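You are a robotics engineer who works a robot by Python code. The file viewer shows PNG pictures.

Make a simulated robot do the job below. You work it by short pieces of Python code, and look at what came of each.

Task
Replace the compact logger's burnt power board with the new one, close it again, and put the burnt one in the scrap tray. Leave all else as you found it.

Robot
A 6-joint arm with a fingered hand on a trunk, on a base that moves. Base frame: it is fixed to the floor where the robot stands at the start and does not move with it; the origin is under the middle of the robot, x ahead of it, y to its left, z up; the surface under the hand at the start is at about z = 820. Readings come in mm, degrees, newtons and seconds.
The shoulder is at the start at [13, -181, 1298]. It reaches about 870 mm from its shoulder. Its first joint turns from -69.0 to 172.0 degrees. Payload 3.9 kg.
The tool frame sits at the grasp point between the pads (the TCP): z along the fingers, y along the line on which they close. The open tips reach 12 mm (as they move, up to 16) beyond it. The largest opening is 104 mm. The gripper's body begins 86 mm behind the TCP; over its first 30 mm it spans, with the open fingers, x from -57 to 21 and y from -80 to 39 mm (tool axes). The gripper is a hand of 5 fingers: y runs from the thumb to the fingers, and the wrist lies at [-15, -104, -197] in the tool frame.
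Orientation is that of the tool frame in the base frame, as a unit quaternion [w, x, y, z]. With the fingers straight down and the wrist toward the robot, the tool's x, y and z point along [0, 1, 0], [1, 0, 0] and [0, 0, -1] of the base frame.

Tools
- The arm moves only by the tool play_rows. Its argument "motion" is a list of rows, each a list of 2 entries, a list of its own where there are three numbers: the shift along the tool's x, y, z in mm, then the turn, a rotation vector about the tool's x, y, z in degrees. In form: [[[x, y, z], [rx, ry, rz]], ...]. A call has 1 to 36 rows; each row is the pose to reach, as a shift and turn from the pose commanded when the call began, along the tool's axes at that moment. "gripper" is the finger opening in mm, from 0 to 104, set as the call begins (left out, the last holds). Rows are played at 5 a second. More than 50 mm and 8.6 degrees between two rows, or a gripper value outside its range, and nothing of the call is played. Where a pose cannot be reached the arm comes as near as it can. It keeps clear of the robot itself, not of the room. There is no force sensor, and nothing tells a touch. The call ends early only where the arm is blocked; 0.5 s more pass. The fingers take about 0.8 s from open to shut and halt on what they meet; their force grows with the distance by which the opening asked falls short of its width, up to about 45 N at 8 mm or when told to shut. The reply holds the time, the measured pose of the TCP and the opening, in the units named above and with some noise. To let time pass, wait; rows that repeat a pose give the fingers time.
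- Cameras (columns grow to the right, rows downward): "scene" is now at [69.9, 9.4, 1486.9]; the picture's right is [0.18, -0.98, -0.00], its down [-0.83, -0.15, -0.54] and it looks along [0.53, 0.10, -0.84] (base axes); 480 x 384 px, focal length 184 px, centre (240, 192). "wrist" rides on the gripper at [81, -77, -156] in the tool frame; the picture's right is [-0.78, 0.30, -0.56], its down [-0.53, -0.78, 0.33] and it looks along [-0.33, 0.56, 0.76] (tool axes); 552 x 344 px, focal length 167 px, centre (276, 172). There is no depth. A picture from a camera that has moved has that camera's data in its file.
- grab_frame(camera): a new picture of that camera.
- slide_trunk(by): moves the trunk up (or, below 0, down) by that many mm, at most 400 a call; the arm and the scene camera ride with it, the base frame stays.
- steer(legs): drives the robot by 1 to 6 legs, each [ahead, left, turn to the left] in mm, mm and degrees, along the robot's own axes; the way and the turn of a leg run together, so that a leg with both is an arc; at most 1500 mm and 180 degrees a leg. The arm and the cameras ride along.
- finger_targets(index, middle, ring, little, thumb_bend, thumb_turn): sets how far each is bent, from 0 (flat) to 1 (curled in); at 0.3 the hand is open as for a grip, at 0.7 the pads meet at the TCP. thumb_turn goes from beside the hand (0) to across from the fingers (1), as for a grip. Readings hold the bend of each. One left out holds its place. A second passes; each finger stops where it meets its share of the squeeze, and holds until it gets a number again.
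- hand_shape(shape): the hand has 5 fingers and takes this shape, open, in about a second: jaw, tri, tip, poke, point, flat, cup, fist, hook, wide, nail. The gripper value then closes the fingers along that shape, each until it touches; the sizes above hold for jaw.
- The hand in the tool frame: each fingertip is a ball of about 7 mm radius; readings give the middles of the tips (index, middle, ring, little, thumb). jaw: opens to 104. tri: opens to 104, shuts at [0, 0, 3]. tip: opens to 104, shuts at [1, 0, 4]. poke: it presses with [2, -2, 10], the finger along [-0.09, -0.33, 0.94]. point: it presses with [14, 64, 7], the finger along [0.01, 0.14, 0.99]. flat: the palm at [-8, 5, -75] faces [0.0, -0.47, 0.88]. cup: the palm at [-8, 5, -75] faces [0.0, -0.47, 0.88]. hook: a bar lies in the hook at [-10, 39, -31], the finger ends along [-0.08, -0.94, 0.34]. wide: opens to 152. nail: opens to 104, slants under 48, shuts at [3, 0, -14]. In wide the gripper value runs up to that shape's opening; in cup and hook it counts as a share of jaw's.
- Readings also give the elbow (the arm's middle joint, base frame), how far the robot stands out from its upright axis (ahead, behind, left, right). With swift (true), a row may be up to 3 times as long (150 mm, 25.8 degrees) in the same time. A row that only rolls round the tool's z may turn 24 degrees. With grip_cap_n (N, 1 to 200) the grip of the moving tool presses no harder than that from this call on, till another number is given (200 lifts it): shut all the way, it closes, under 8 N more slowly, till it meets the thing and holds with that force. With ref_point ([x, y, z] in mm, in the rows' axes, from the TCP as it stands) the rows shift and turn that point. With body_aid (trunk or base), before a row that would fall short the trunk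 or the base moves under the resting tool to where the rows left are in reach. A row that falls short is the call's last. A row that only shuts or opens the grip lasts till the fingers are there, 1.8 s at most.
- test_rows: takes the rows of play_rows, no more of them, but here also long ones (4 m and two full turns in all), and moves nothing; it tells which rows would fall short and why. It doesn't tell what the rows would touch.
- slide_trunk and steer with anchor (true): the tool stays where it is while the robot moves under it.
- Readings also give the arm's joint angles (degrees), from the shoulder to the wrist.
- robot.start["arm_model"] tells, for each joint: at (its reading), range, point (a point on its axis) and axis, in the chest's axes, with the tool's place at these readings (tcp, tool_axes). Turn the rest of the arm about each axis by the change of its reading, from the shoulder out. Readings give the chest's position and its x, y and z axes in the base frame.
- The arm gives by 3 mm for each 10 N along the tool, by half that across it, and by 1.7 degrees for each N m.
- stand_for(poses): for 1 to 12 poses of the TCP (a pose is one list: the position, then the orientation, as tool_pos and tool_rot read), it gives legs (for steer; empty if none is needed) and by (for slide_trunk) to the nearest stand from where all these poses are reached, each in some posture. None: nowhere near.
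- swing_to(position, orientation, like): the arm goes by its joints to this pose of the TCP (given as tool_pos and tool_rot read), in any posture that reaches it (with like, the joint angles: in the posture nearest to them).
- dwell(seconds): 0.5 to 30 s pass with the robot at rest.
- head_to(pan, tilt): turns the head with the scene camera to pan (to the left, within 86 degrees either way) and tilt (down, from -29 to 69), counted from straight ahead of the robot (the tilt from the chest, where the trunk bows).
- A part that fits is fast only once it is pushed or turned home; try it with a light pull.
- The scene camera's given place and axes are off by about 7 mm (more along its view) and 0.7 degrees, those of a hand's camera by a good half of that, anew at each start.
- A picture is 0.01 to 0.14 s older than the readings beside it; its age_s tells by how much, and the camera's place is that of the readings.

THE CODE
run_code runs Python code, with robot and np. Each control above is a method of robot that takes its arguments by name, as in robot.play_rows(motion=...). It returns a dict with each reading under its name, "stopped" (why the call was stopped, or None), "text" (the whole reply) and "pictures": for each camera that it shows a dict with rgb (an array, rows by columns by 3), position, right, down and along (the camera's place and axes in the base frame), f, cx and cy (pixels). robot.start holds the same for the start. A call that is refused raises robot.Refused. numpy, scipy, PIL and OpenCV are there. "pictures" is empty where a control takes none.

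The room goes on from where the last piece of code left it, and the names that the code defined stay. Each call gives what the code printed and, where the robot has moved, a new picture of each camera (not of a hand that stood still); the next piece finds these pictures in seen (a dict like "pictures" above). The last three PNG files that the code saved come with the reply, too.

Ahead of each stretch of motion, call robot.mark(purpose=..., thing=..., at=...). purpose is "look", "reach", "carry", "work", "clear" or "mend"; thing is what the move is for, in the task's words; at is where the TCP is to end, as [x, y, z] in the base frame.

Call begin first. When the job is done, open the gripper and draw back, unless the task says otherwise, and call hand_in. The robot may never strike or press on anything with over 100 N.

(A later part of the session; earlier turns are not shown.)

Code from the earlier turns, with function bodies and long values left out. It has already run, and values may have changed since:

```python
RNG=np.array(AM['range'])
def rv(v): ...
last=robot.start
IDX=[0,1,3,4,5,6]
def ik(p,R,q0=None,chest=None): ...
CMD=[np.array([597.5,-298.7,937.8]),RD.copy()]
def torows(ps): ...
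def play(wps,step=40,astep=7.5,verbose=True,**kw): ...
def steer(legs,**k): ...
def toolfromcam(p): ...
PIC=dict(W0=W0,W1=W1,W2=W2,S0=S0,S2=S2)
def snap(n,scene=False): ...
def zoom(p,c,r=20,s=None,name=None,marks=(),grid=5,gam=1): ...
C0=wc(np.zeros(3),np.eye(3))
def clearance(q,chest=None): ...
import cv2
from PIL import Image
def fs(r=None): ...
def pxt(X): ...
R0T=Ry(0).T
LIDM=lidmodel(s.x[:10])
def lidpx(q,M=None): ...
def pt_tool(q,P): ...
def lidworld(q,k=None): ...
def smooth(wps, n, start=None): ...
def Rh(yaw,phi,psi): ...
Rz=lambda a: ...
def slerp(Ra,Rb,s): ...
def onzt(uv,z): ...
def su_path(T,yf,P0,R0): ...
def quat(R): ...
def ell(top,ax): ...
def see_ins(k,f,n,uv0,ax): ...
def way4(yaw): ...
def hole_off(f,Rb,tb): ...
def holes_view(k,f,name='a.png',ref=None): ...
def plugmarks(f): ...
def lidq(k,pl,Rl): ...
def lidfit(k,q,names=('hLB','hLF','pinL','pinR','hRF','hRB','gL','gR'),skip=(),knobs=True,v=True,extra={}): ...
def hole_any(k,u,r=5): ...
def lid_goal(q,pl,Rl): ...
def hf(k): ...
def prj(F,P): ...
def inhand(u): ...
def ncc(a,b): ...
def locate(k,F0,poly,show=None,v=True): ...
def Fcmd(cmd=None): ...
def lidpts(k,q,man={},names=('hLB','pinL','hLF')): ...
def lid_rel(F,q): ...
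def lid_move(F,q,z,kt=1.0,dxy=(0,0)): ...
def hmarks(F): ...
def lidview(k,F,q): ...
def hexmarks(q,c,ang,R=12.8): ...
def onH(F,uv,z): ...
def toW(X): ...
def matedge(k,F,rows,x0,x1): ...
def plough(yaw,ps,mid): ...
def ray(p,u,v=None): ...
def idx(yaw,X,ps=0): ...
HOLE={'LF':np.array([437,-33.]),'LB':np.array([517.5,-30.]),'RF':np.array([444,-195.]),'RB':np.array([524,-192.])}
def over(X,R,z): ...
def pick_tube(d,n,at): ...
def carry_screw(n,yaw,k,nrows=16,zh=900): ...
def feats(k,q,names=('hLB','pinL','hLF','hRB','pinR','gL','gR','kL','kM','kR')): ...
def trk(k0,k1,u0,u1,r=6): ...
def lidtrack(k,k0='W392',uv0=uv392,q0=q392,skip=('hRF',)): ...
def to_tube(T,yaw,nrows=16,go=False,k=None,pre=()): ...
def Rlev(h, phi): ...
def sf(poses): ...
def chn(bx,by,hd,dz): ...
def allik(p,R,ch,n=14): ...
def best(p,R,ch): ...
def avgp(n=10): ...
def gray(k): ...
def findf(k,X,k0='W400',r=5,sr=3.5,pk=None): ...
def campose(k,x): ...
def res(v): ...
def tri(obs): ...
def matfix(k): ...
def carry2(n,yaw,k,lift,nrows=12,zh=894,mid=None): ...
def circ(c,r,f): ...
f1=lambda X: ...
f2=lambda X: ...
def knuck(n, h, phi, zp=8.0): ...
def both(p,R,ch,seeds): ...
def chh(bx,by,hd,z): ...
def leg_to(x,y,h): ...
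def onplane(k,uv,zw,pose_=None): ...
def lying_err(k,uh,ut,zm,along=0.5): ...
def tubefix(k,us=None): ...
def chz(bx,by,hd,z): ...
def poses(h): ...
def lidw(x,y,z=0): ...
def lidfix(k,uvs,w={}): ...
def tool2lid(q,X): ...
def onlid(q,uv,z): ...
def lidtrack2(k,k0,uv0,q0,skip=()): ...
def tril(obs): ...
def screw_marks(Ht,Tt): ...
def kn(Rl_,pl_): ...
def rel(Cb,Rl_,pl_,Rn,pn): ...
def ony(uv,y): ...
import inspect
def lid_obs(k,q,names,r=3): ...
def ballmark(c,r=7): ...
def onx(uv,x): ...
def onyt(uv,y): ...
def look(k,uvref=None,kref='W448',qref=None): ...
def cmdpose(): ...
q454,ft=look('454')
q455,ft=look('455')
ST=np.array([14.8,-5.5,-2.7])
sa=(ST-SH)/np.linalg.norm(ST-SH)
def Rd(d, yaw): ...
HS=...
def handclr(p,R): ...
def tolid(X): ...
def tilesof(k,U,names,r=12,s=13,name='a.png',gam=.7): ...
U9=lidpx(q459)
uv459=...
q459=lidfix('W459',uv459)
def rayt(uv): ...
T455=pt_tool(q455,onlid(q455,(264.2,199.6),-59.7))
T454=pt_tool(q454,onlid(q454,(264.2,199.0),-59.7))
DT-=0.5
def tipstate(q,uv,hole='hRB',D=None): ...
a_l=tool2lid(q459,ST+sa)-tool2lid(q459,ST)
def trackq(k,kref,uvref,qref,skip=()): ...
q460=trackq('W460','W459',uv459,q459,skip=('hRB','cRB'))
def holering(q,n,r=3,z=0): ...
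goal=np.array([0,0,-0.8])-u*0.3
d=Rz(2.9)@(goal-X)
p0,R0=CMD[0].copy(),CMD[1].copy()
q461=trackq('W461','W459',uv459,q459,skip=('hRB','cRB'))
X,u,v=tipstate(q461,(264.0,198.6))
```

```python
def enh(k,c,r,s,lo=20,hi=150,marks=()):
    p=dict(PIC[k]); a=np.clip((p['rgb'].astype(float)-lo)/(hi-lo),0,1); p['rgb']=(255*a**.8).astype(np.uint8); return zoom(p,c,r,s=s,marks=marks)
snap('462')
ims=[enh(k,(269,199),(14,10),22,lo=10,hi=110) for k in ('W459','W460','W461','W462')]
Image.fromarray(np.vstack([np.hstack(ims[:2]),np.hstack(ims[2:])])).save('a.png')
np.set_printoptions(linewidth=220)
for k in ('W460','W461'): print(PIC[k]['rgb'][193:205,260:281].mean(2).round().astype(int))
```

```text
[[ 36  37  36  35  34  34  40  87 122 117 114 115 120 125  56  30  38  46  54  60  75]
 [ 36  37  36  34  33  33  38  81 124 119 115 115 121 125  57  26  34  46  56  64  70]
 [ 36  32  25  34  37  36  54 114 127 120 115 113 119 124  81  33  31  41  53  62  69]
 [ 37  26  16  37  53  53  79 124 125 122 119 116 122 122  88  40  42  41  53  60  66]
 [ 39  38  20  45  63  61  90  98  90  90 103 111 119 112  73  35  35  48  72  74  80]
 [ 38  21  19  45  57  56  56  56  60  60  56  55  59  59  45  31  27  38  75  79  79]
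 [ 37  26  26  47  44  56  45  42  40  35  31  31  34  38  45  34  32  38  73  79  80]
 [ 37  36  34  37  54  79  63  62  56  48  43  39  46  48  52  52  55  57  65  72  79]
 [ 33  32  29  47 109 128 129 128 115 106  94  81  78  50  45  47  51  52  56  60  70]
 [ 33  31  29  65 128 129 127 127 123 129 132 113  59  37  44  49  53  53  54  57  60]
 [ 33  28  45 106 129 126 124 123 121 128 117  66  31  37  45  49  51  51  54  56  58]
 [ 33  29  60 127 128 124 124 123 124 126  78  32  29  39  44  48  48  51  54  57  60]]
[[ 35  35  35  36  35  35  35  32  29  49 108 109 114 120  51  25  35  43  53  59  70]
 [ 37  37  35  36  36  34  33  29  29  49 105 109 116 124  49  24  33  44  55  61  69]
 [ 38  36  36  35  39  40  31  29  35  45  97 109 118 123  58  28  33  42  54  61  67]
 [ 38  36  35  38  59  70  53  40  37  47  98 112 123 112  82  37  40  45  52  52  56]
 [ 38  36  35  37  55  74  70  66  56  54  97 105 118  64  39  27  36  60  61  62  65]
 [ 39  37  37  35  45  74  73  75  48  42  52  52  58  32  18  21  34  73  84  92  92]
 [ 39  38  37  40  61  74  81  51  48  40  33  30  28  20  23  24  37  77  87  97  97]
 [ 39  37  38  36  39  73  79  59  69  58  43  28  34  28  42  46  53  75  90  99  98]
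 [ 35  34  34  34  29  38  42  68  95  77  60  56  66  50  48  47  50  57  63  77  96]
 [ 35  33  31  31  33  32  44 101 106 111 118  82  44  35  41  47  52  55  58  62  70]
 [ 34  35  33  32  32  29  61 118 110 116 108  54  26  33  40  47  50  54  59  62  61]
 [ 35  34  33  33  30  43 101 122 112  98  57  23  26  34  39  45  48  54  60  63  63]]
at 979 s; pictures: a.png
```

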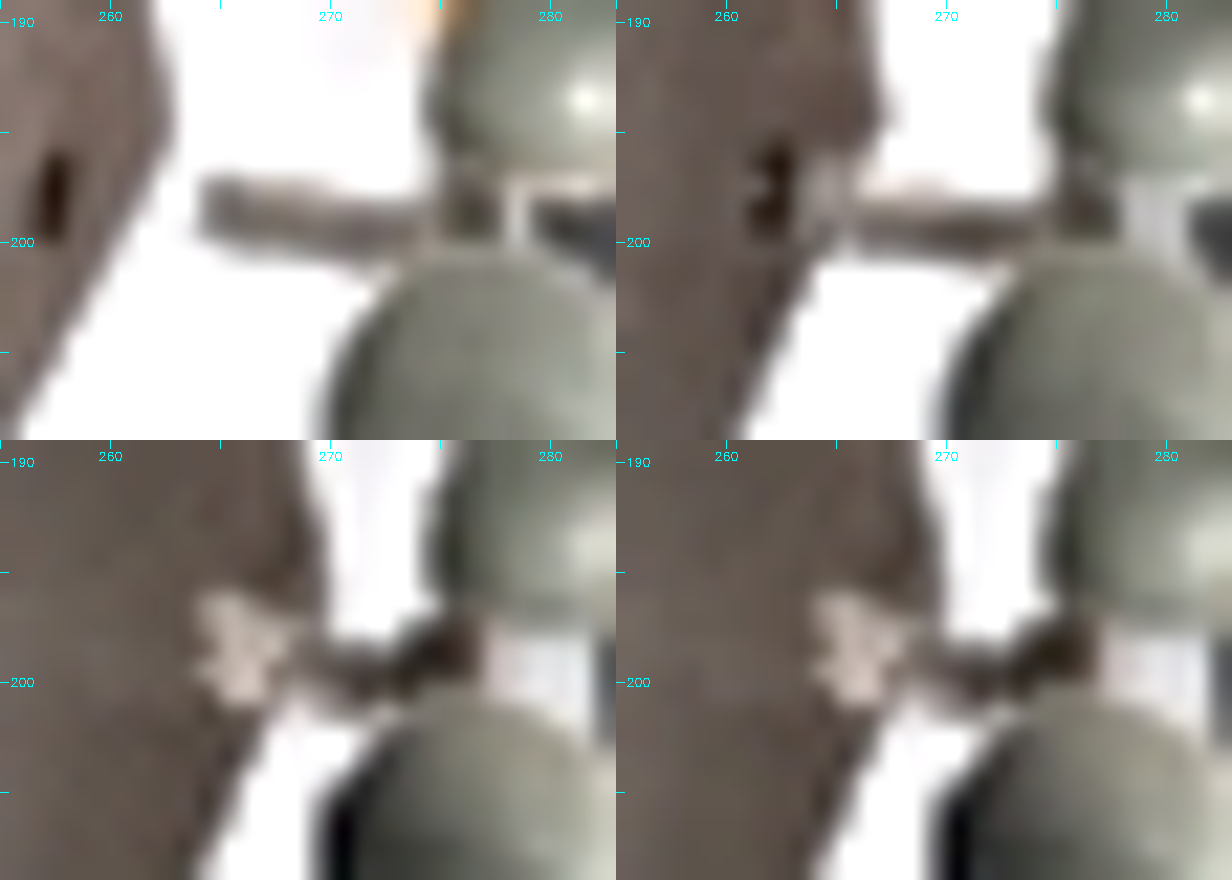

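```python
d=Rz(2.9)@(np.array([0,0,-2.0])-u*1.0-v*0.4); p0,R0=CMD[0].copy(),CMD[1].copy()
robot.mark(purpose="work", thing="screw", at=(p0+d).round(1).tolist())
play([(p0+d*s,R0,60) for s in (.4,.75,1)]); snap('463'); fs()
q463=trackq('W463','W459',uv459,q459,skip=('hRB','cRB')); lidworld(q463,'W463')
X,u,v=tipstate(q463,(264.0,198.6))
ims=[enh(k,(269,199),(14,10),22,lo=10,hi=130,marks=m) for k,m in (('W461',()),('W463',()),('W461',[holering(q461,'hRB')]),('W463',[holering(q463,'hRB')]))]
Image.fromarray(np.vstack([np.hstack(ims[:2]),np.hstack(ims[2:])])).save('a.png')
```

```text
t 979.8 stop None pos [ 537.  -200.9  887.7] err [0.7 0.  0.1] rerr [ 0.  -0.1 -0.2] w 3.6 q [30.1, 13.8, 0.0, 75.8, -0.5, -47.7, -36.4]
t 979.8 p [537.0, -200.9, 887.7] w 3.6 bend [0.75, 0.94, 0.96, 0.98, 0.5, 1.0] I [  4.5   6.6 -13. ] M [ -8.7  -4.2 -48.9] T [  3.2 -12.  -15. ]
W463 {'pinRt': 0.2, 'kL': 0.3, 'kM': 0.1, 'kR': 0.4, 'cRF': 0.2, 'sRF': 0.3} rot [ 0.2 -0.1  0.1]
  lid world [ 476.1 -114.5  882.4] [0.2 0.1 3.1] corner z {'cLF': 882.7, 'cRF': 882.2, 'cLB': 882.5, 'cRB': 882.0}
  tip-hole lid [-0.59  0.56 -2.93]  far -0.81 left 0.04 up -2.93
at 980 s; pictures: scene, wrist, a.png
```

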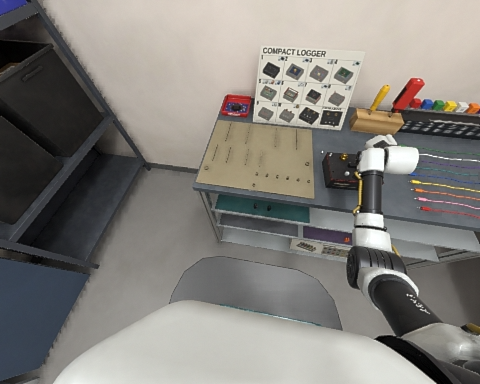

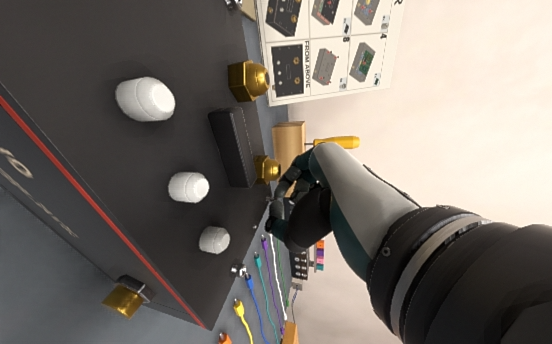

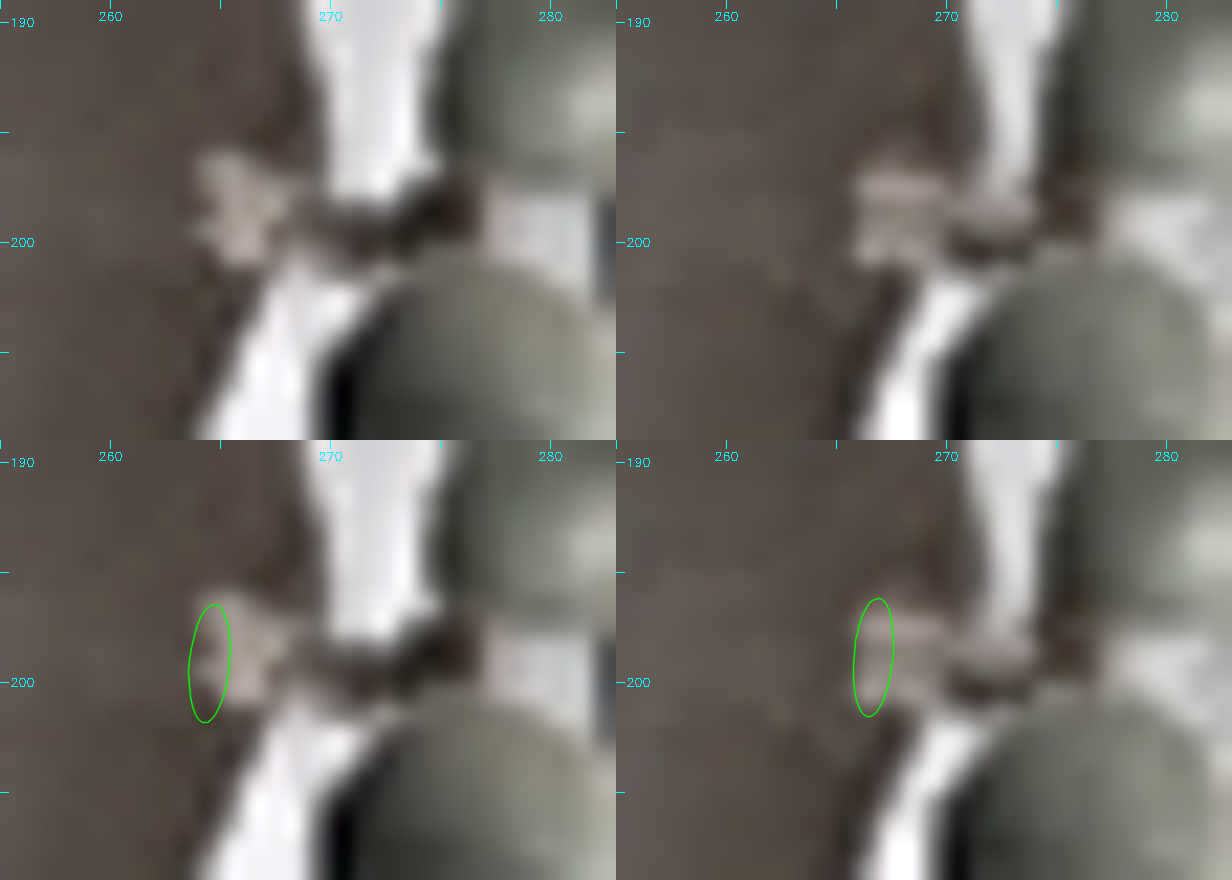

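```python
d=Rz(2.9)@(np.array([0,0,-2.6])-u*1.6); p0,R0=CMD[0].copy(),CMD[1].copy()
robot.mark(purpose="work", thing="screw", at=(p0+d).round(1).tolist())
play([(p0+d*s,R0,60) for s in (.4,.75,1)]); snap('464'); fs()
q464=trackq('W464','W459',uv459,q459,skip=('hRB','cRB')); lidworld(q464,'W464')
X,u,v=tipstate(q464,(264.0,198.6))
ims=[enh(k,(269,199),(14,10),22,lo=10,hi=130,marks=m) for k,m in (('W463',()),('W464',()),('W463',[holering(q463,'hRB')]),('W464',[holering(q464,'hRB'),holering(q464,'hRB',4,5.7),holering(q464,'hRB',3.5,8.7)]))]
Image.fromarray(np.vstack([np.hstack(ims[:2]),np.hstack(ims[2:])])).save('a.png')
```

```text
t 980.8 stop None pos [ 536.7 -198.2  885.3] err [1.7 1.7 0.3] rerr [-0.1 -0.1 -0.3] w 3.4 q [29.8, 13.6, 0.0, 75.8, -0.8, -47.5, -36.2]
t 980.8 p [536.7, -198.2, 885.3] w 3.4 bend [0.75, 0.94, 0.96, 0.98, 0.5, 1.0] I [  3.8   7.8 -12.9] M [ -8.7  -4.2 -48.9] T [  1.6 -11.5 -14.8]
W464 {'pinRt': 0.6, 'kL': 0.2, 'kM': 0.2, 'kR': 0.2, 'sRF': 0.3} rot [0.3 0.2 0.4]
  lid world [ 477.3 -114.2  880.7] [0.1 0.4 3.1] corner z {'cLF': 881.4, 'cRF': 881.1, 'cLB': 880.4, 'cRB': 880.1}
  tip-hole lid [-1.78  2.76 -4.42]  far -3.16 left 0.9 up -4.42
at 981 s; pictures: scene, wrist, a.png
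```

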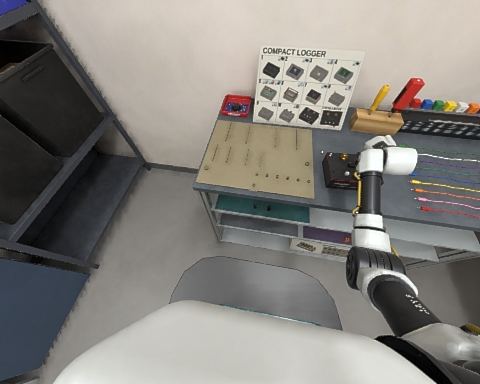

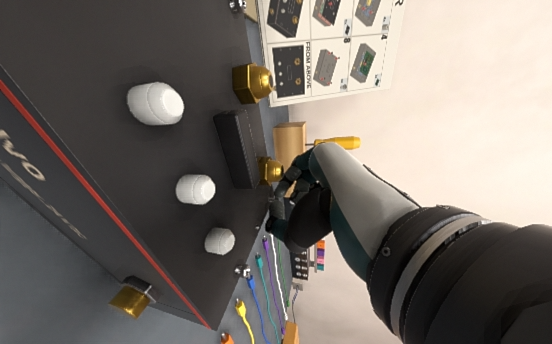

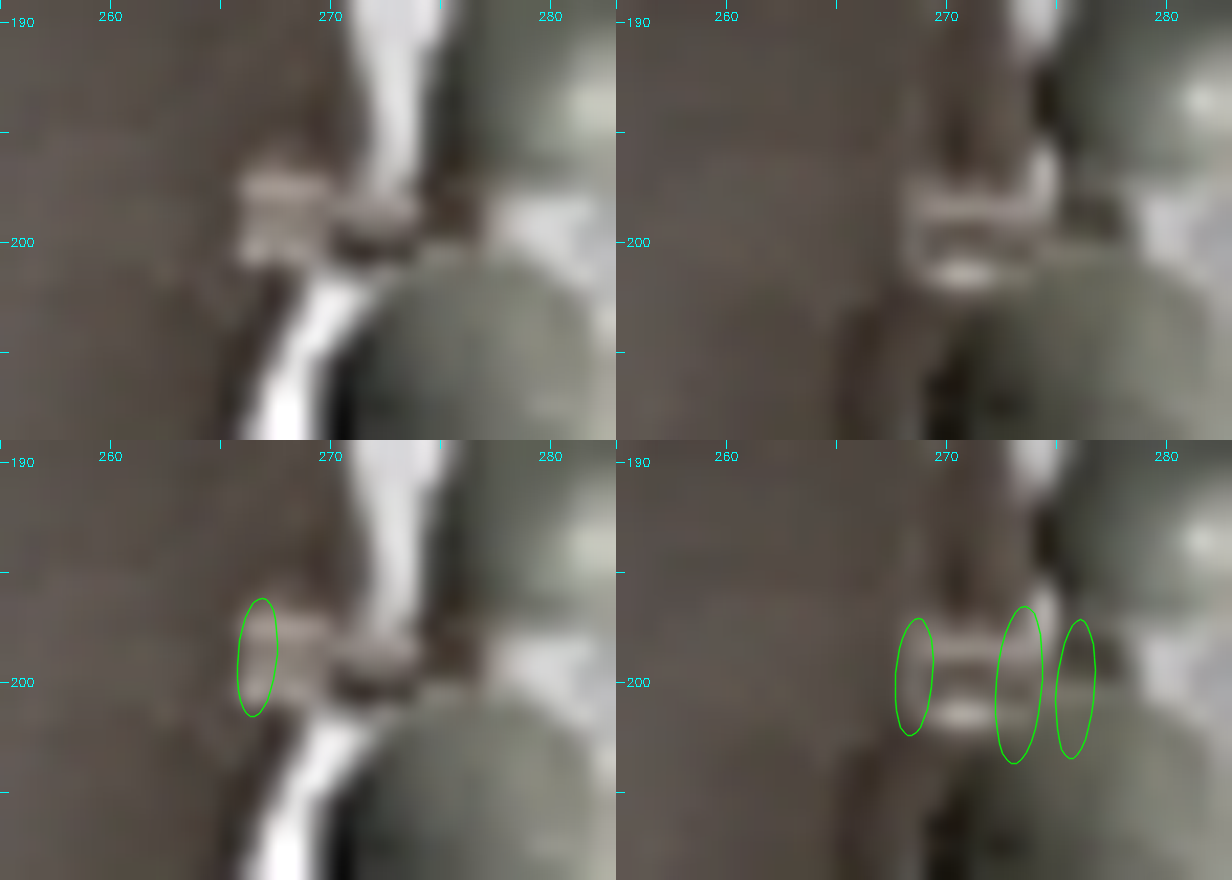

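```python
def lidstate(k):
    q=trackq('W'+k,'W459',uv459,q459,skip=('hRB','cRB')); lidworld(q,'W'+k); X,u,v=tipstate(q,(264.0,198.6))
    ft=np.array(last['fingertips']); h=np.array(LIDM['hRB'],float); m=tool2lid(q,(ft[0]+ft[4])/2)-h; print('  ball mid far/left/up',np.round([m@u,m@v,m[2]],1))
    return q
p0,R0=CMD[0].copy(),CMD[1].copy(); Wl=Rz(2.9)
pts=[Wl@(u*a+v*b+[0,0,c]) for a,b,c in ((.5,-.3,.6),(1.2,-.7,.6),(1.3,-.8,0),(1.3,-.8,-.5))]
robot.mark(purpose="work", thing="screw", at=(p0+pts[-1]).round(1).tolist())
play([(p0+d,R0,60) for d in pts]); snap('465'); fs(); q465=lidstate('465')
def cmp2(k1,q1,k2,q2,hole='hRB',c=(269,199)):
    mk=lambda q:[holering(q,hole),holering(q,hole,4,5.7),holering(q,hole,3.5,8.7)]
    ims=[enh(k,c,(14,10),22,lo=10,hi=130,marks=m) for k,m in ((k1,()),(k2,()),(k1,mk(q1)),(k2,mk(q2)))]
    Image.fromarray(np.vstack([np.hstack(ims[:2]),np.hstack(ims[2:])])).save('a.png')
cmp2('W464',q464,'W465',q465)
```

```text
t 981.7 stop None pos [ 535.7 -200.5  885.6] err [0.2 0.9 1.1] rerr [-0.1 -0.1 -0.3] w 3.3 q [29.7, 13.8, 0.0, 75.8, -0.6, -47.5, -36.3]
t 981.7 p [535.7, -200.5, 885.6] w 3.3 bend [0.75, 0.94, 0.96, 0.98, 0.5, 1.0] I [  3.8   7.8 -12.9] M [ -8.7  -4.2 -48.9] T [  2.7 -11.9 -14.6]
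W465 {'pinRt': 0.6, 'kL': 0.0, 'kM': 0.1, 'kR': 0.1, 'sRF': 0.2} rot [0.3 0.1 0.4]
  lid world [ 477.4 -114.3  882. ] [0.1 0.5 3.2] corner z {'cLF': 882.7, 'cRF': 882.3, 'cLB': 881.6, 'cRB': 881.3}
  tip-hole lid [-1.79  0.9  -5.04]  far -1.93 left -0.5 up -5.04
  ball mid far/left/up [-0.6  0.2 11.7]
at 982 s; pictures: scene, wrist, a.png
```

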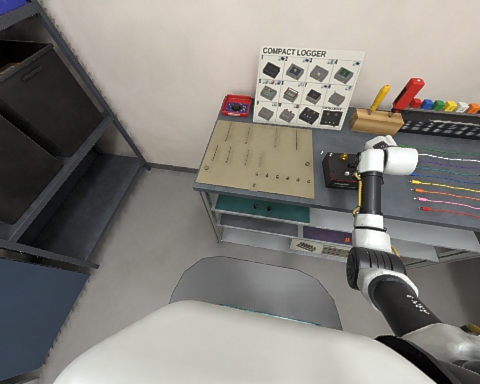

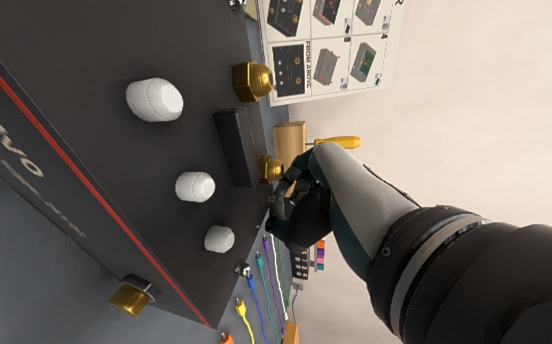

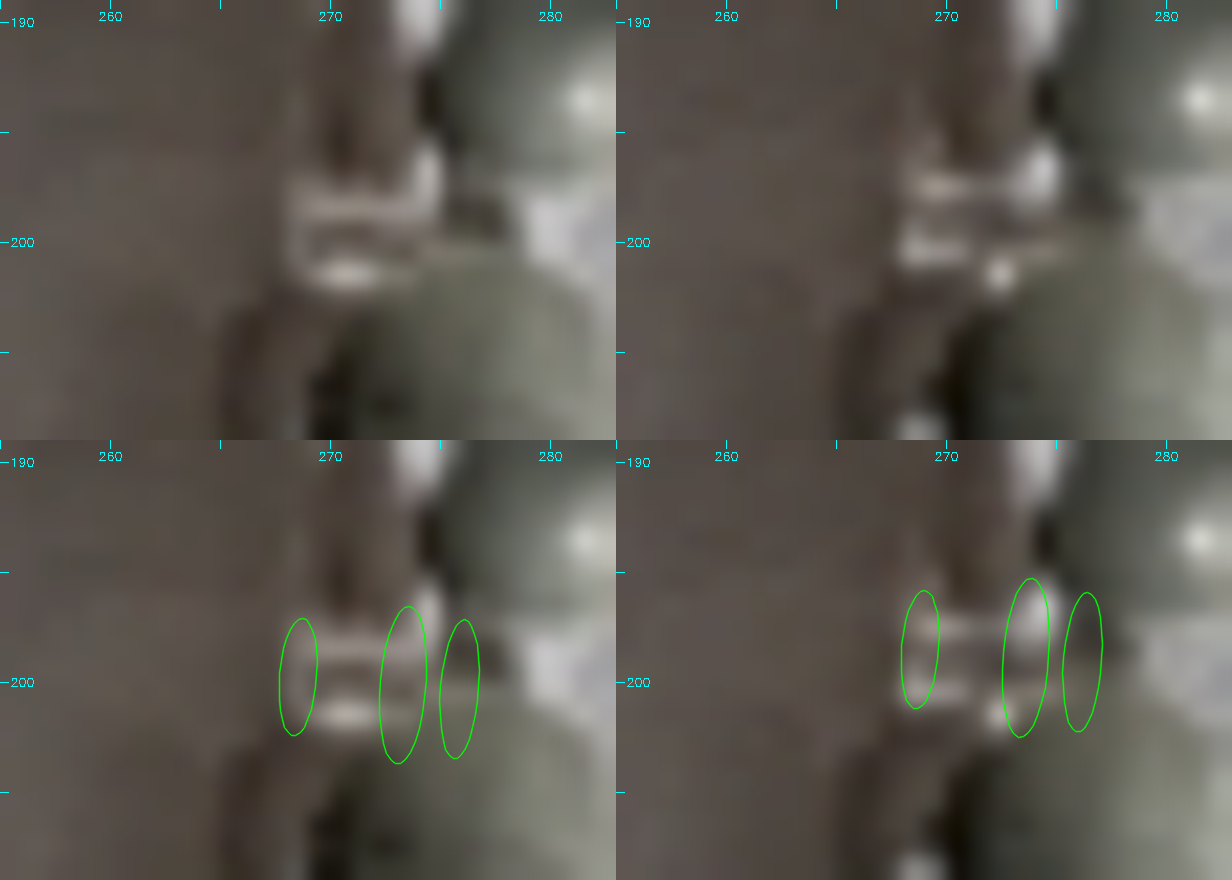

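```python
p0,R0=CMD[0].copy(),CMD[1].copy()
pts=[Wl@(u*a+v*b+[0,0,c]) for a,b,c in ((-.2,.1,-.7),(-.4,.2,-1.4))]
robot.mark(purpose="work", thing="screw", at=(p0+pts[-1]).round(1).tolist())
play([(p0+d,R0,60) for d in pts]); snap('466'); fs(); q466=lidstate('466')
cmp2('W465',q465,'W466',q466)
```

```text
t 982.4 stop None pos [ 536.3 -201.8  884. ] err [ 1.  -0.9  0.9] rerr [-0.1 -0.1 -0.3] w 3.3 q [29.7, 13.8, 0.0, 75.6, -0.7, -47.2, -36.2]
t 982.4 p [536.3, -201.8, 884.0] w 3.3 bend [0.75, 0.94, 0.96, 0.98, 0.5, 1.0] I [  3.8   7.8 -12.9] M [ -8.7  -4.2 -48.9] T [  3.2 -11.1 -15.5]
W466 {'pinRt': 0.5, 'kL': 0.4, 'kM': 0.1, 'kR': 0.6, 'cRF': 0.2, 'sRF': 0.5} rot [ 0.2 -0.   0. ]
  lid world [ 476.3 -114.4  881.3] [0.1 0.1 2.9] corner z {'cLF': 881.6, 'cRF': 881.1, 'cLB': 881.5, 'cRB': 881.0}
  tip-hole lid [-2.05  0.78 -6.27]  far -2.05 left -0.77 up -6.27
  ball mid far/left/up [-1.   0.6 10.7]
at 982 s; pictures: scene, wrist, a.png
```

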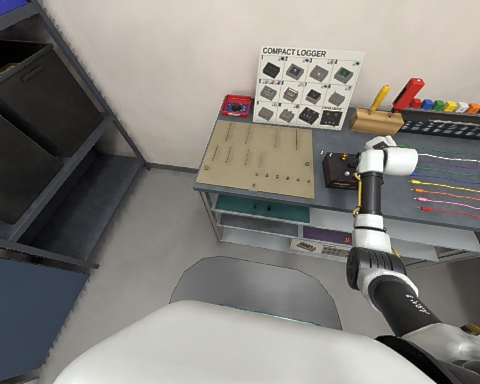

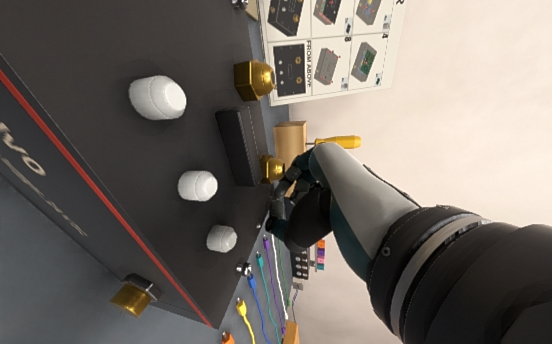

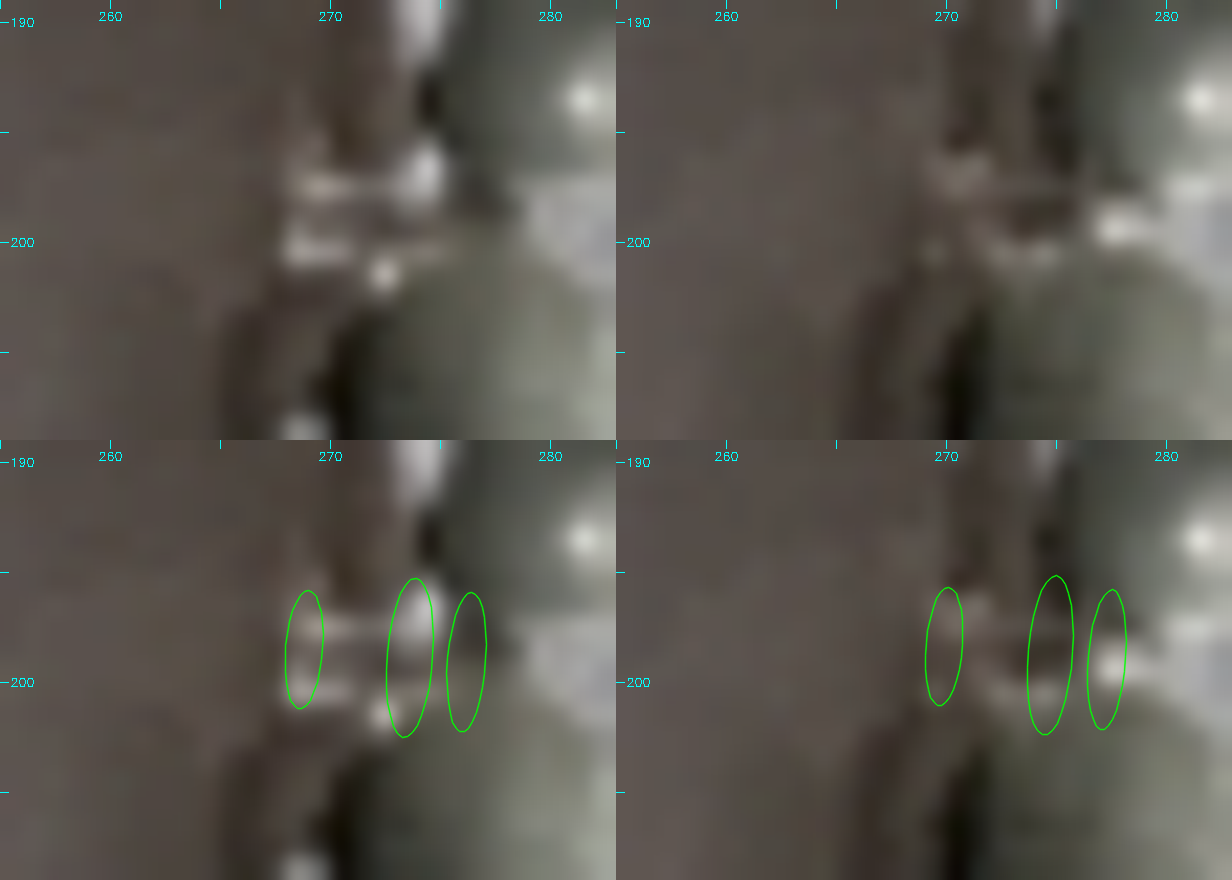

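```python
p0,R0=CMD[0].copy(),CMD[1].copy()
robot.mark(purpose="clear", thing="screw", at=(p0+[0,0,14]).round(1).tolist())
play([(p0+[0,0,z],R0,60) for z in (1,1.6,2,6,11,14)],gripper=18,grip_cap_n=200); snap('467'); fs(); q467=lidstate('467')
c=lidpx(q467)['hRB']+[4,0]
cmp2('W467',q467,'W467',q467,c=c)
zoom('W467',lidpx(q467)['hRF']+[4,0],(14,10),s=40,name='b.png',gam=.6,marks=[holering(q467,'hRF'),holering(q467,'hRF',4,5.7),holering(q467,'hRF',3.5,8.7)])
```

```text
t 984.8 stop None pos [ 537.2 -201.6  897.8] err [ 1.9 -0.7  0.7] rerr [-0.  -0.1 -0.4] w 19.0 q [30.2, 14.1, 0.0, 77.5, -0.3, -49.5, -36.5]
t 984.8 p [537.2, -201.6, 897.8] w 19.0 bend [0.72, 0.93, 0.95, 0.96, 0.5, 1.0] I [  2.7  17.  -13.9] M [ -7.6  -4.3 -47.2] T [  1.6 -17.  -14.7]
W467 {'pinRt': 0.5, 'gR': 0.3, 'kL': 0.9, 'kM': 0.4, 'kR': 0.5, 'cRF': 0.1, 'sRF': 0.2} rot [-0.1 -0.1  0.2]
  lid world [ 477.6 -114.4  883.1] [-0.1  0.   3.2] corner z {'cLF': 882.9, 'cRF': 883.3, 'cLB': 882.8, 'cRB': 883.2}
  tip-hole lid [-2.04  0.49  5.8 ]  far -1.86 left -0.98 up 5.8
  ball mid far/left/up [ 0.9  1.2 23.9]
b.png origin 214 255 scale 40
at 985 s; pictures: scene, wrist, a.png, b.png
```

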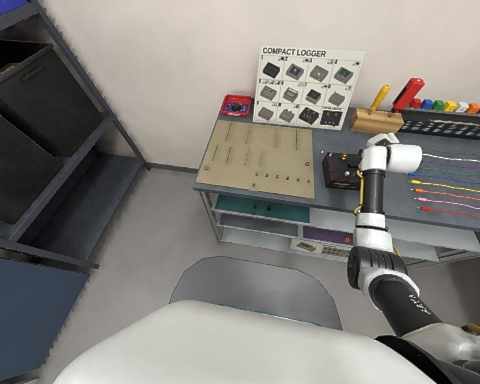

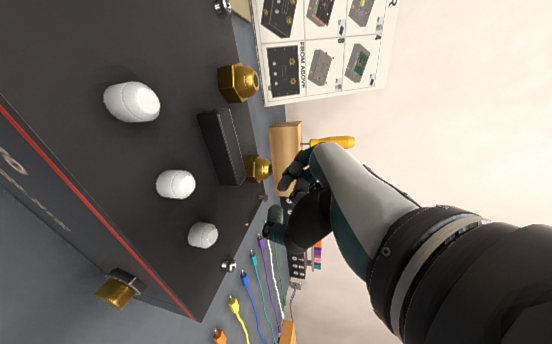

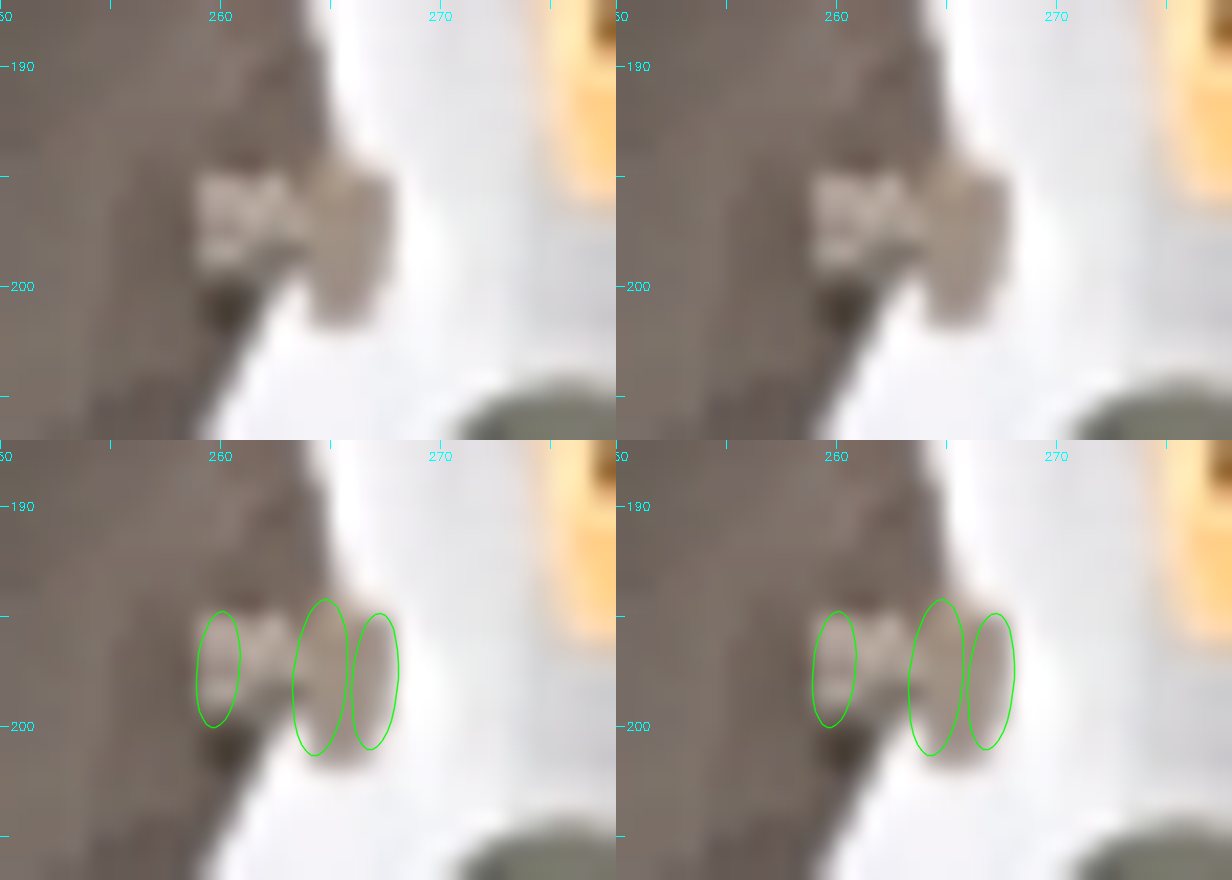

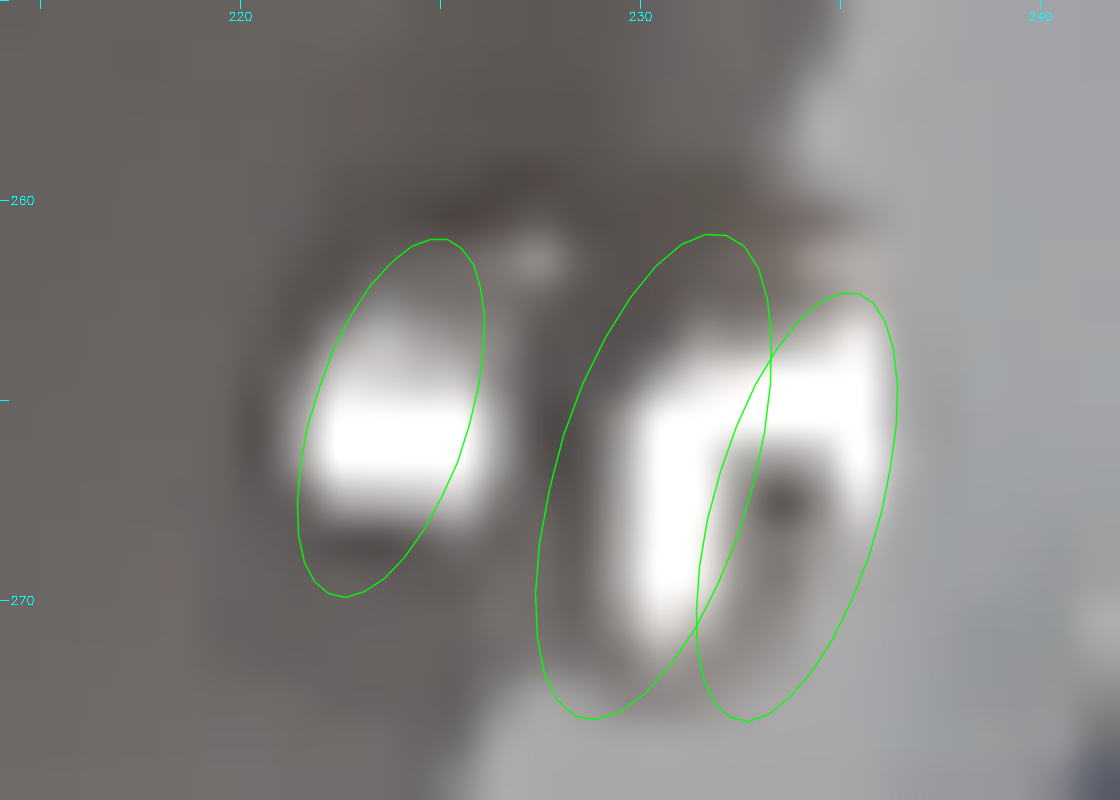

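```python
HB=np.array([583.3,-21.3,824]); TB_=np.array([597,-26.7,822])
def allsol(p,R,ch,seeds):
    out={}
    for s in seeds:
        q,e=ik(p,R,np.array(s,float),ch)
        if e<0.5:
            m=np.min(np.minimum(q-RNG[:,0],RNG[:,1]-q)[IDX]); out[tuple(np.round(q[IDX]/3).astype(int))]=(round(m),np.round(q[IDX]).astype(int).tolist(),clearance(q,ch)[0])
    return list(out.values())
sd=[[30,20,0,60,30,-90,-90],[20,30,0,70,60,-90,-130],[20,30,0,70,0,-80,0],[20,30,0,70,-110,80,60]]
NP=np.array([4,-2,-6.2])
for st in ((-15,270,1245),(-15,270,1204),(-50,270,1204),(-15,220,1245),(-50,220,1204)):
    ch=chz(st[0],st[1],0,st[2]); print('stand',st)
    for yaw,ph,ps in ((68,0,0),(50,0,0),(68,-10,0)):
        R=Rh(yaw,ph,ps); p=np.r_[HB[:2],820]-R@NP; print('  pick',yaw,ph,allsol(p,R,ch,sd),handclr(p,R)[:2])
    for yaw in (90,105,120):
        R=Rh(yaw,0,0); p=np.array([362,-75,821])-R@NP; print('  lay',yaw,allsol(p,R,ch,sd),handclr(p,R)[:2])
    for yaw in (-75,-60,-45):
        R=Rh(yaw,25,0); p=np.array([362,-75,821])-R@NP; print('  repick',yaw,allsol(p,R,ch,sd+[[10,5,0,95,-30,-75,80]]),handclr(p,R)[:2])
```

```text
stand (-15, 270, 1245)
  pick 68 0 [(31, [56, 16, 34, 46, -84, -83], 26)] (-0.2, 'bench')
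  pick 50 0 [(36, [43, 17, 57, 44, -79, -59], 21), (33, [46, 24, 35, -126, 71, 101], 21)] (-0.2, 'bench')
  pick 68 -10 [(33, [43, 17, 58, 47, -82, -80], 15), (33, [45, 24, 35, -124, 74, 81], 15)] (-0.2, 'bench')
  lay 90 [(18, [10, 42, 96, 80, -97, -79], 8), (20, [12, 44, 71, -101, 95, 78], 8)] (-9.0, 'lid')
  lay 105 [(5, [15, 37, 92, 76, -110, -92], 7), (9, [18, 40, 67, -109, 106, 65], 7)] (-4.5, 'lid')
  lay 120 [(0, [23, 37, 64, -118, 115, 51], 7)] (0.8, 'bench')
  repick -75 [(26, [-15, 10, 118, -24, -73, 91], 46)] (-0.1, 'bench')
  repick -60 [(23, [-20, 21, 121, -11, -65, 84], 46)] (-0.1, 'bench')
  repick -45 [(23, [-24, 33, 121, 3, -55, 78], 44)] (-0.1, 'bench')
stand (-15, 270, 1204)
  pick 68 0 [(22, [51, 18, 52, 48, -93, -74], 26), (27, [55, 25, 29, -127, 84, 86], 26)] (-0.2, 'bench')
  pick 50 0 [(29, [42, 18, 68, 45, -86, -53], 21), (38, [44, 26, 46, -125, 77, 108], 21)] (-0.2, 'bench')
  pick 68 -10 [(27, [42, 18, 68, 48, -88, -73], 15), (35, [44, 26, 47, -124, 80, 88], 15)] (-0.2, 'bench')
  lay 90 [(20, [9, 49, 103, 87, -95, -73], 8), (19, [12, 48, 78, -96, 96, 83], 8)] (-9.0, 'lid')
  lay 105 [(5, [16, 43, 99, 84, -110, -85], 7), (7, [18, 44, 74, -103, 108, 70], 7)] (-4.5, 'lid')
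  lay 120 [] (0.8, 'bench')
  repick -75 [(18, [-13, 13, 126, -21, -81, 88], 46)] (-0.1, 'bench')
  repick -60 [(16, [-20, 26, 128, -8, -72, 87], 46)] (-0.1, 'bench')
  repick -45 [(16, [-27, 43, 128, 4, -58, 88], 44)] (-0.1, 'bench')
stand (-50, 270, 1204)
  pick 68 0 [] (-0.2, 'bench')
  pick 50 0 [(33, [52, 16, 51, 43, -82, -59], 21), (27, [55, 24, 29, -129, 73, 101], 21)] (-0.2, 'bench')
  pick 68 -10 [(31, [52, 16, 52, 45, -84, -79], 15), (27, [55, 24, 29, -127, 76, 81], 15)] (-0.2, 'bench')
  lay 90 [(12, [18, 41, 95, 81, -103, -75], 8), (15, [21, 43, 70, -103, 100, 81], 8)] (-9.0, 'lid')
  lay 105 [(4, [27, 40, 66, -110, 111, 67], 7)] (-4.5, 'lid')
  lay 120 [] (0.8, 'bench')
  repick -75 [(24, [-6, 11, 120, -22, -81, 86], 46), (0, [-66, 133, 127, 12, -68, -157], 46)] (-0.1, 'bench')
  repick -60 [(21, [-12, 22, 123, -7, -74, 81], 46)] (-0.1, 'bench')
  repick -45 [(20, [-17, 36, 124, 7, -63, 77], 44)] (-0.1, 'bench')
stand (-15, 220, 1245)
  pick 68 0 [(29, [49, 12, 47, 44, -86, -75], 26), (22, [53, 19, 24, -129, 77, 85], 26)] (-0.2, 'bench')
  pick 50 0 [(34, [40, 11, 63, 39, -80, -55], 21), (35, [42, 20, 44, -129, 72, 108], 21)] (-0.2, 'bench')
  pick 68 -10 [(32, [40, 12, 64, 42, -83, -75], 15), (37, [42, 20, 44, -127, 74, 87], 15)] (-0.2, 'bench')
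  lay 90 [(16, [9, 35, 103, 74, -99, -73], 8), (20, [11, 39, 79, -104, 95, 84], 8)] (-9.0, 'lid')
  lay 105 [(4, [14, 31, 98, 72, -111, -86], 7), (9, [17, 36, 74, -111, 106, 71], 7)] (-4.5, 'lid')
  lay 120 [] (0.8, 'bench')
  repick -75 [(20, [-13, -3, 118, -34, -71, 84], 46)] (-0.1, 'bench')
  repick -60 [(22, [-17, 5, 122, -19, -66, 74], 46)] (-0.1, 'bench')
  repick -45 [(20, [-20, 16, 124, -4, -61, 66], 44)] (-0.1, 'bench')
stand (-50, 220, 1204)
  pick 68 0 [(29, [60, 11, 38, 42, -86, -76], 26), (7, [66, 19, 9, -133, 75, 82], 26)] (-0.2, 'bench')
  pick 50 0 [(33, [49, 11, 58, 38, -82, -54], 21), (32, [51, 20, 39, -132, 74, 109], 21)] (-0.2, 'bench')
  pick 68 -10 [(30, [48, 11, 59, 41, -85, -74], 15), (34, [51, 20, 39, -130, 76, 88], 15)] (-0.2, 'bench')
  lay 90 [(11, [17, 35, 102, 76, -104, -70], 8), (15, [20, 39, 78, -105, 100, 88], 8)] (-9.0, 'lid')
  lay 105 [(4, [25, 35, 73, -112, 111, 74], 7)] (-4.5, 'lid')
  lay 120 [] (0.8, 'bench')
  repick -75 [(19, [-5, -4, 120, -33, -79, 79], 46)] (-0.1, 'bench')
  repick -60 [(20, [-8, 6, 124, -18, -76, 70], 46)] (-0.1, 'bench')
  repick -45 [(17, [-12, 18, 127, -1, -70, 65], 44)] (-0.1, 'bench')
at 985 s; pictures: none, as the robot has not moved
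```

```python
HS+= [((-9,-4,-48),8),((-25,-7,-56),8),((-37,-8,-62),8),((-45,-10,-100),16),((-40,10,-80),14)]
def matclr(p,R):
    return min(round(float(np.hypot(max(0,17-(p+R@np.array(c,float))[1]),max(0,(p+R@np.array(c,float))[2]-828))-r),1) for c,r in HS)
def hc2(p,R):
    best=(1e9,'')
    keep=list(HS); HS[:]=keep[2:]; b=handclr(p,R); HS[:]=keep; return b
LAY=np.array([358,-36,820.])
def b1(p,R,ch,seed):
    s=allsol(p,R,ch,[seed]); return s[0] if s else None
for st in ((-50,290,1245),(-50,290,1204),(-35,300,1245),(-35,310,1225)):
    ch=chz(st[0],st[1],0,st[2]); print('stand',st)
    for yaw,ph in ((68,-12),(58,-12),(58,-20)):
        R=Rh(yaw,ph,0); p=np.r_[HB[:2],820]-R@NP; print('  pick',yaw,ph,b1(p,R,ch,[50,16,0,50,45,-84,-75]),hc2(p,R))
    for yaw,ph in ((90,-12),(100,-12),(90,-20),(100,-20)):
        R=Rh(yaw,ph,0); p=LAY-R@NP; print('  lay',yaw,ph,b1(p,R,ch,[10,42,0,96,80,-97,-79]),hc2(p,R),matclr(p,R))
    for yaw in (-75,-65):
        R=Rh(yaw,28,0); p=LAY-R@NP; print('  repick',yaw,b1(p,R,ch,[-10,10,0,118,-24,-73,91]),hc2(p,R),matclr(p,R))
    for yaw in (0,20,40):
        R=Rh(yaw,-33,0); p=np.r_[HOLE['LF'],877]-R@np.array([14,-1,0]); print('  ins',yaw,b1(p,R,ch,[15,0,0,100,-11,-57,-46]),hc2(p,R))
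```

```text
stand (-50, 290, 1245)
  pick 68 -12 (32, [56, 16, 34, 46, -75, -91], 13) (2.2, 'lid', (0, -45, -85))
  pick 58 -12 (39, [48, 16, 48, 43, -72, -76], 12) (-1.9, 'lid', (2, -45, -60))
  pick 58 -20 (39, [40, 16, 61, 41, -69, -76], 5) (-7.9, 'lid', (2, -45, -60))
  lay 90 -12 (28, [7, 41, 101, 77, -87, -84], 25) (3.7, 'bench', (4, -22, -19)) 20.8
  lay 100 -12 (20, [11, 39, 97, 78, -95, -93], 23) (3.7, 'bench', (4, -22, -19)) 22.3
  lay 90 -20 (39, [0, 45, 105, 80, -75, -88], 36) (3.2, 'bench', (4, -22, -19)) 19.9
  lay 100 -20 (31, [5, 43, 101, 82, -84, -97], 33) (3.2, 'bench', (4, -22, -19)) 22.1
  repick -75 (28, [-10, 5, 114, -27, -69, 90], 45) (1.1, 'bench', (-27, 22, -35)) 16.0
  repick -65 (28, [-13, 11, 116, -18, -65, 83], 44) (1.1, 'bench', (-27, 22, -35)) 19.1
  ins 0 (24, [13, 1, 106, -25, -76, -14], 64) (7.9, 'lid', (4, -22, -19))
  ins 20 (31, [8, 10, 113, -4, -73, -29], 64) (7.9, 'lid', (4, -22, -19))
  ins 40 (28, [5, 22, 116, 20, -69, -41], 63) (7.9, 'lid', (4, -22, -19))
stand (-50, 290, 1204)
  pick 68 -12 (32, [51, 18, 52, 47, -83, -82], 13) (2.2, 'lid', (0, -45, -85))
  pick 58 -12 (35, [46, 18, 61, 43, -80, -70], 12) (-1.9, 'lid', (2, -45, -60))
  pick 58 -20 (40, [40, 17, 70, 40, -75, -70], 5) (-7.9, 'lid', (2, -45, -60))
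  lay 90 -12 (30, [7, 48, 107, 84, -85, -78], 25) (3.7, 'bench', (4, -22, -19)) 20.8
  lay 100 -12 (21, [11, 45, 104, 84, -94, -87], 23) (3.7, 'bench', (4, -22, -19)) 22.3
  lay 90 -20 (32, [-1, 54, 112, 86, -71, -82], 36) (3.2, 'bench', (4, -22, -19)) 19.9
  lay 100 -20 (34, [4, 51, 108, 89, -81, -92], 33) (3.2, 'bench', (4, -22, -19)) 22.1
  repick -75 (22, [-8, 6, 122, -25, -77, 86], 45) (1.1, 'bench', (-27, 22, -35)) 16.0
  repick -65 (20, [-12, 13, 124, -15, -73, 82], 44) (1.1, 'bench', (-27, 22, -35)) 19.1
  ins 0 (24, [17, 1, 111, -25, -84, -18], 64) (7.9, 'lid', (4, -22, -19))
  ins 20 (25, [12, 11, 119, -3, -81, -29], 64) (7.9, 'lid', (4, -22, -19))
  ins 40 (22, [8, 26, 122, 22, -75, -37], 63) (7.9, 'lid', (4, -22, -19))
stand (-35, 300, 1245)
  pick 68 -12 (37, [50, 18, 44, 48, -78, -88], 13) (2.2, 'lid', (0, -45, -85))
  pick 58 -12 (41, [44, 18, 55, 45, -74, -75], 12) (-1.9, 'lid', (2, -45, -60))
  pick 58 -20 (41, [37, 18, 65, 42, -70, -74], 5) (-7.9, 'lid', (2, -45, -60))
  lay 90 -12 (32, [3, 45, 103, 81, -83, -84], 25) (3.7, 'bench', (4, -22, -19)) 20.8
  lay 100 -12 (23, [8, 42, 99, 81, -92, -93], 23) (3.7, 'bench', (4, -22, -19)) 22.3
  lay 90 -20 (37, [-4, 50, 107, 84, -71, -88], 36) (3.2, 'bench', (4, -22, -19)) 19.9
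  lay 100 -20 (34, [1, 48, 103, 86, -81, -98], 33) (3.2, 'bench', (4, -22, -19)) 22.1
  repick -75 (28, [-13, 8, 116, -25, -69, 91], 45) (1.1, 'bench', (-27, 22, -35)) 16.0
  repick -65 (26, [-16, 14, 118, -16, -65, 86], 44) (1.1, 'bench', (-27, 22, -35)) 19.1
  ins 0 (26, [10, 3, 109, -23, -77, -14], 64) (7.9, 'lid', (4, -22, -19))
  ins 20 (29, [5, 13, 115, -2, -73, -27], 64) (7.9, 'lid', (4, -22, -19))
  ins 40 (26, [1, 27, 118, 22, -67, -38], 63) (7.9, 'lid', (4, -22, -19))
stand (-35, 310, 1225)
  pick 68 -12 (34, [49, 20, 50, 49, -81, -85], 13) (2.2, 'lid', (0, -45, -85))
  pick 58 -12 (38, [44, 20, 59, 46, -77, -73], 12) (-1.9, 'lid', (2, -45, -60))
  pick 58 -20 (42, [37, 20, 69, 44, -73, -73], 5) (-7.9, 'lid', (2, -45, -60))
  lay 90 -12 (34, [3, 50, 104, 86, -81, -83], 25) (3.7, 'bench', (4, -22, -19)) 20.8
  lay 100 -12 (24, [8, 47, 101, 86, -91, -91], 23) (3.7, 'bench', (4, -22, -19)) 22.3
  lay 90 -20 (35, [-5, 57, 109, 89, -67, -87], 36) (3.2, 'bench', (4, -22, -19)) 19.9
  lay 100 -20 (37, [1, 53, 104, 91, -78, -97], 33) (3.2, 'bench', (4, -22, -19)) 22.1
  repick -75 (24, [-13, 12, 120, -22, -73, 92], 45) (1.1, 'bench', (-27, 22, -35)) 16.0
  repick -65 (22, [-17, 19, 122, -13, -68, 88], 44) (1.1, 'bench', (-27, 22, -35)) 19.1
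  ins 0 (29, [12, 6, 112, -21, -81, -14], 64) (7.9, 'lid', (4, -22, -19))
  ins 20 (26, [6, 17, 118, 1, -76, -25], 64) (7.9, 'lid', (4, -22, -19))
  ins 40 (23, [2, 32, 121, 25, -68, -34], 63) (7.9, 'lid', (4, -22, -19))
at 985 s; pictures: none, as the robot has not moved
```

```python
RB_=Rh(71,-6,3); p0,R0=CMD[0].copy(),CMD[1].copy()
tg=np.array([514,-120,932.])
sm=smooth([(p0+[0,3,18],slerp(R0,RB_,.15)),(np.array([528,-170,932.]),slerp(R0,RB_,.55)),(tg,RB_)],10)
q=np.array(last['joint angles'],float)
for a,b,_ in sm:
    q,e=ik(a,b,q); print(a.round(0),round(e,1),q[IDX].round(0),clearance(q),handclr(a,b)[:2])
print(robot.test_rows(motion=torows([(a,b) for a,b,_ in sm]))['text'].split('\n')[0])
p=np.r_[HB[:2],820]-RB_@NP; print(p,hc2(p,RB_),b1(p,RB_,chz(-38,295,0,1245),[50,16,0,50,45,-84,-75]))
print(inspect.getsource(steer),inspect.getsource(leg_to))
```

```text
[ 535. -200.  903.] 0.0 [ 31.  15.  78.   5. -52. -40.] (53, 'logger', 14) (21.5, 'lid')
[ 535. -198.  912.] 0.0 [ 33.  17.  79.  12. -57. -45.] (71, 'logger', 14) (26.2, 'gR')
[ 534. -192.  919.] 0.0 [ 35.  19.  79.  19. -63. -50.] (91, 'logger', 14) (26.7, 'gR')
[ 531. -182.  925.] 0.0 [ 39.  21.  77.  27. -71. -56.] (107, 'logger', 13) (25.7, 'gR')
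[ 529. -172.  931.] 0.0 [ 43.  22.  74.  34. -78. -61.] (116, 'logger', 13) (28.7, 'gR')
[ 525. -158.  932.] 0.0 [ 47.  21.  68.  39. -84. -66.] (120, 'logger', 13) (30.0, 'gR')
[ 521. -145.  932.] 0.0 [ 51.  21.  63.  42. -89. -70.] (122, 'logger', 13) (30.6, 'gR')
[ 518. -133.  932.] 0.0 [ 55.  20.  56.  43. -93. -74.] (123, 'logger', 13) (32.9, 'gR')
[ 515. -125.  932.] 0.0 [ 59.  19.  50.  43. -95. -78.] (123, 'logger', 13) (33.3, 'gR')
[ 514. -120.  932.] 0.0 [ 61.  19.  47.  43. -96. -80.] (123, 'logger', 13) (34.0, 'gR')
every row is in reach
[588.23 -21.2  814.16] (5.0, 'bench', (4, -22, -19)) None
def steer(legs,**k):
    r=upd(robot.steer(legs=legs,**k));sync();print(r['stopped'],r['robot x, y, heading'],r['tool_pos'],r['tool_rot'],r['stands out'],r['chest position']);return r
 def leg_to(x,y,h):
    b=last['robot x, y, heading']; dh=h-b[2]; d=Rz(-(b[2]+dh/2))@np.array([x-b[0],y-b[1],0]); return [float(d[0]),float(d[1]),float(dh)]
at 985 s; pictures: scene, wrist
```

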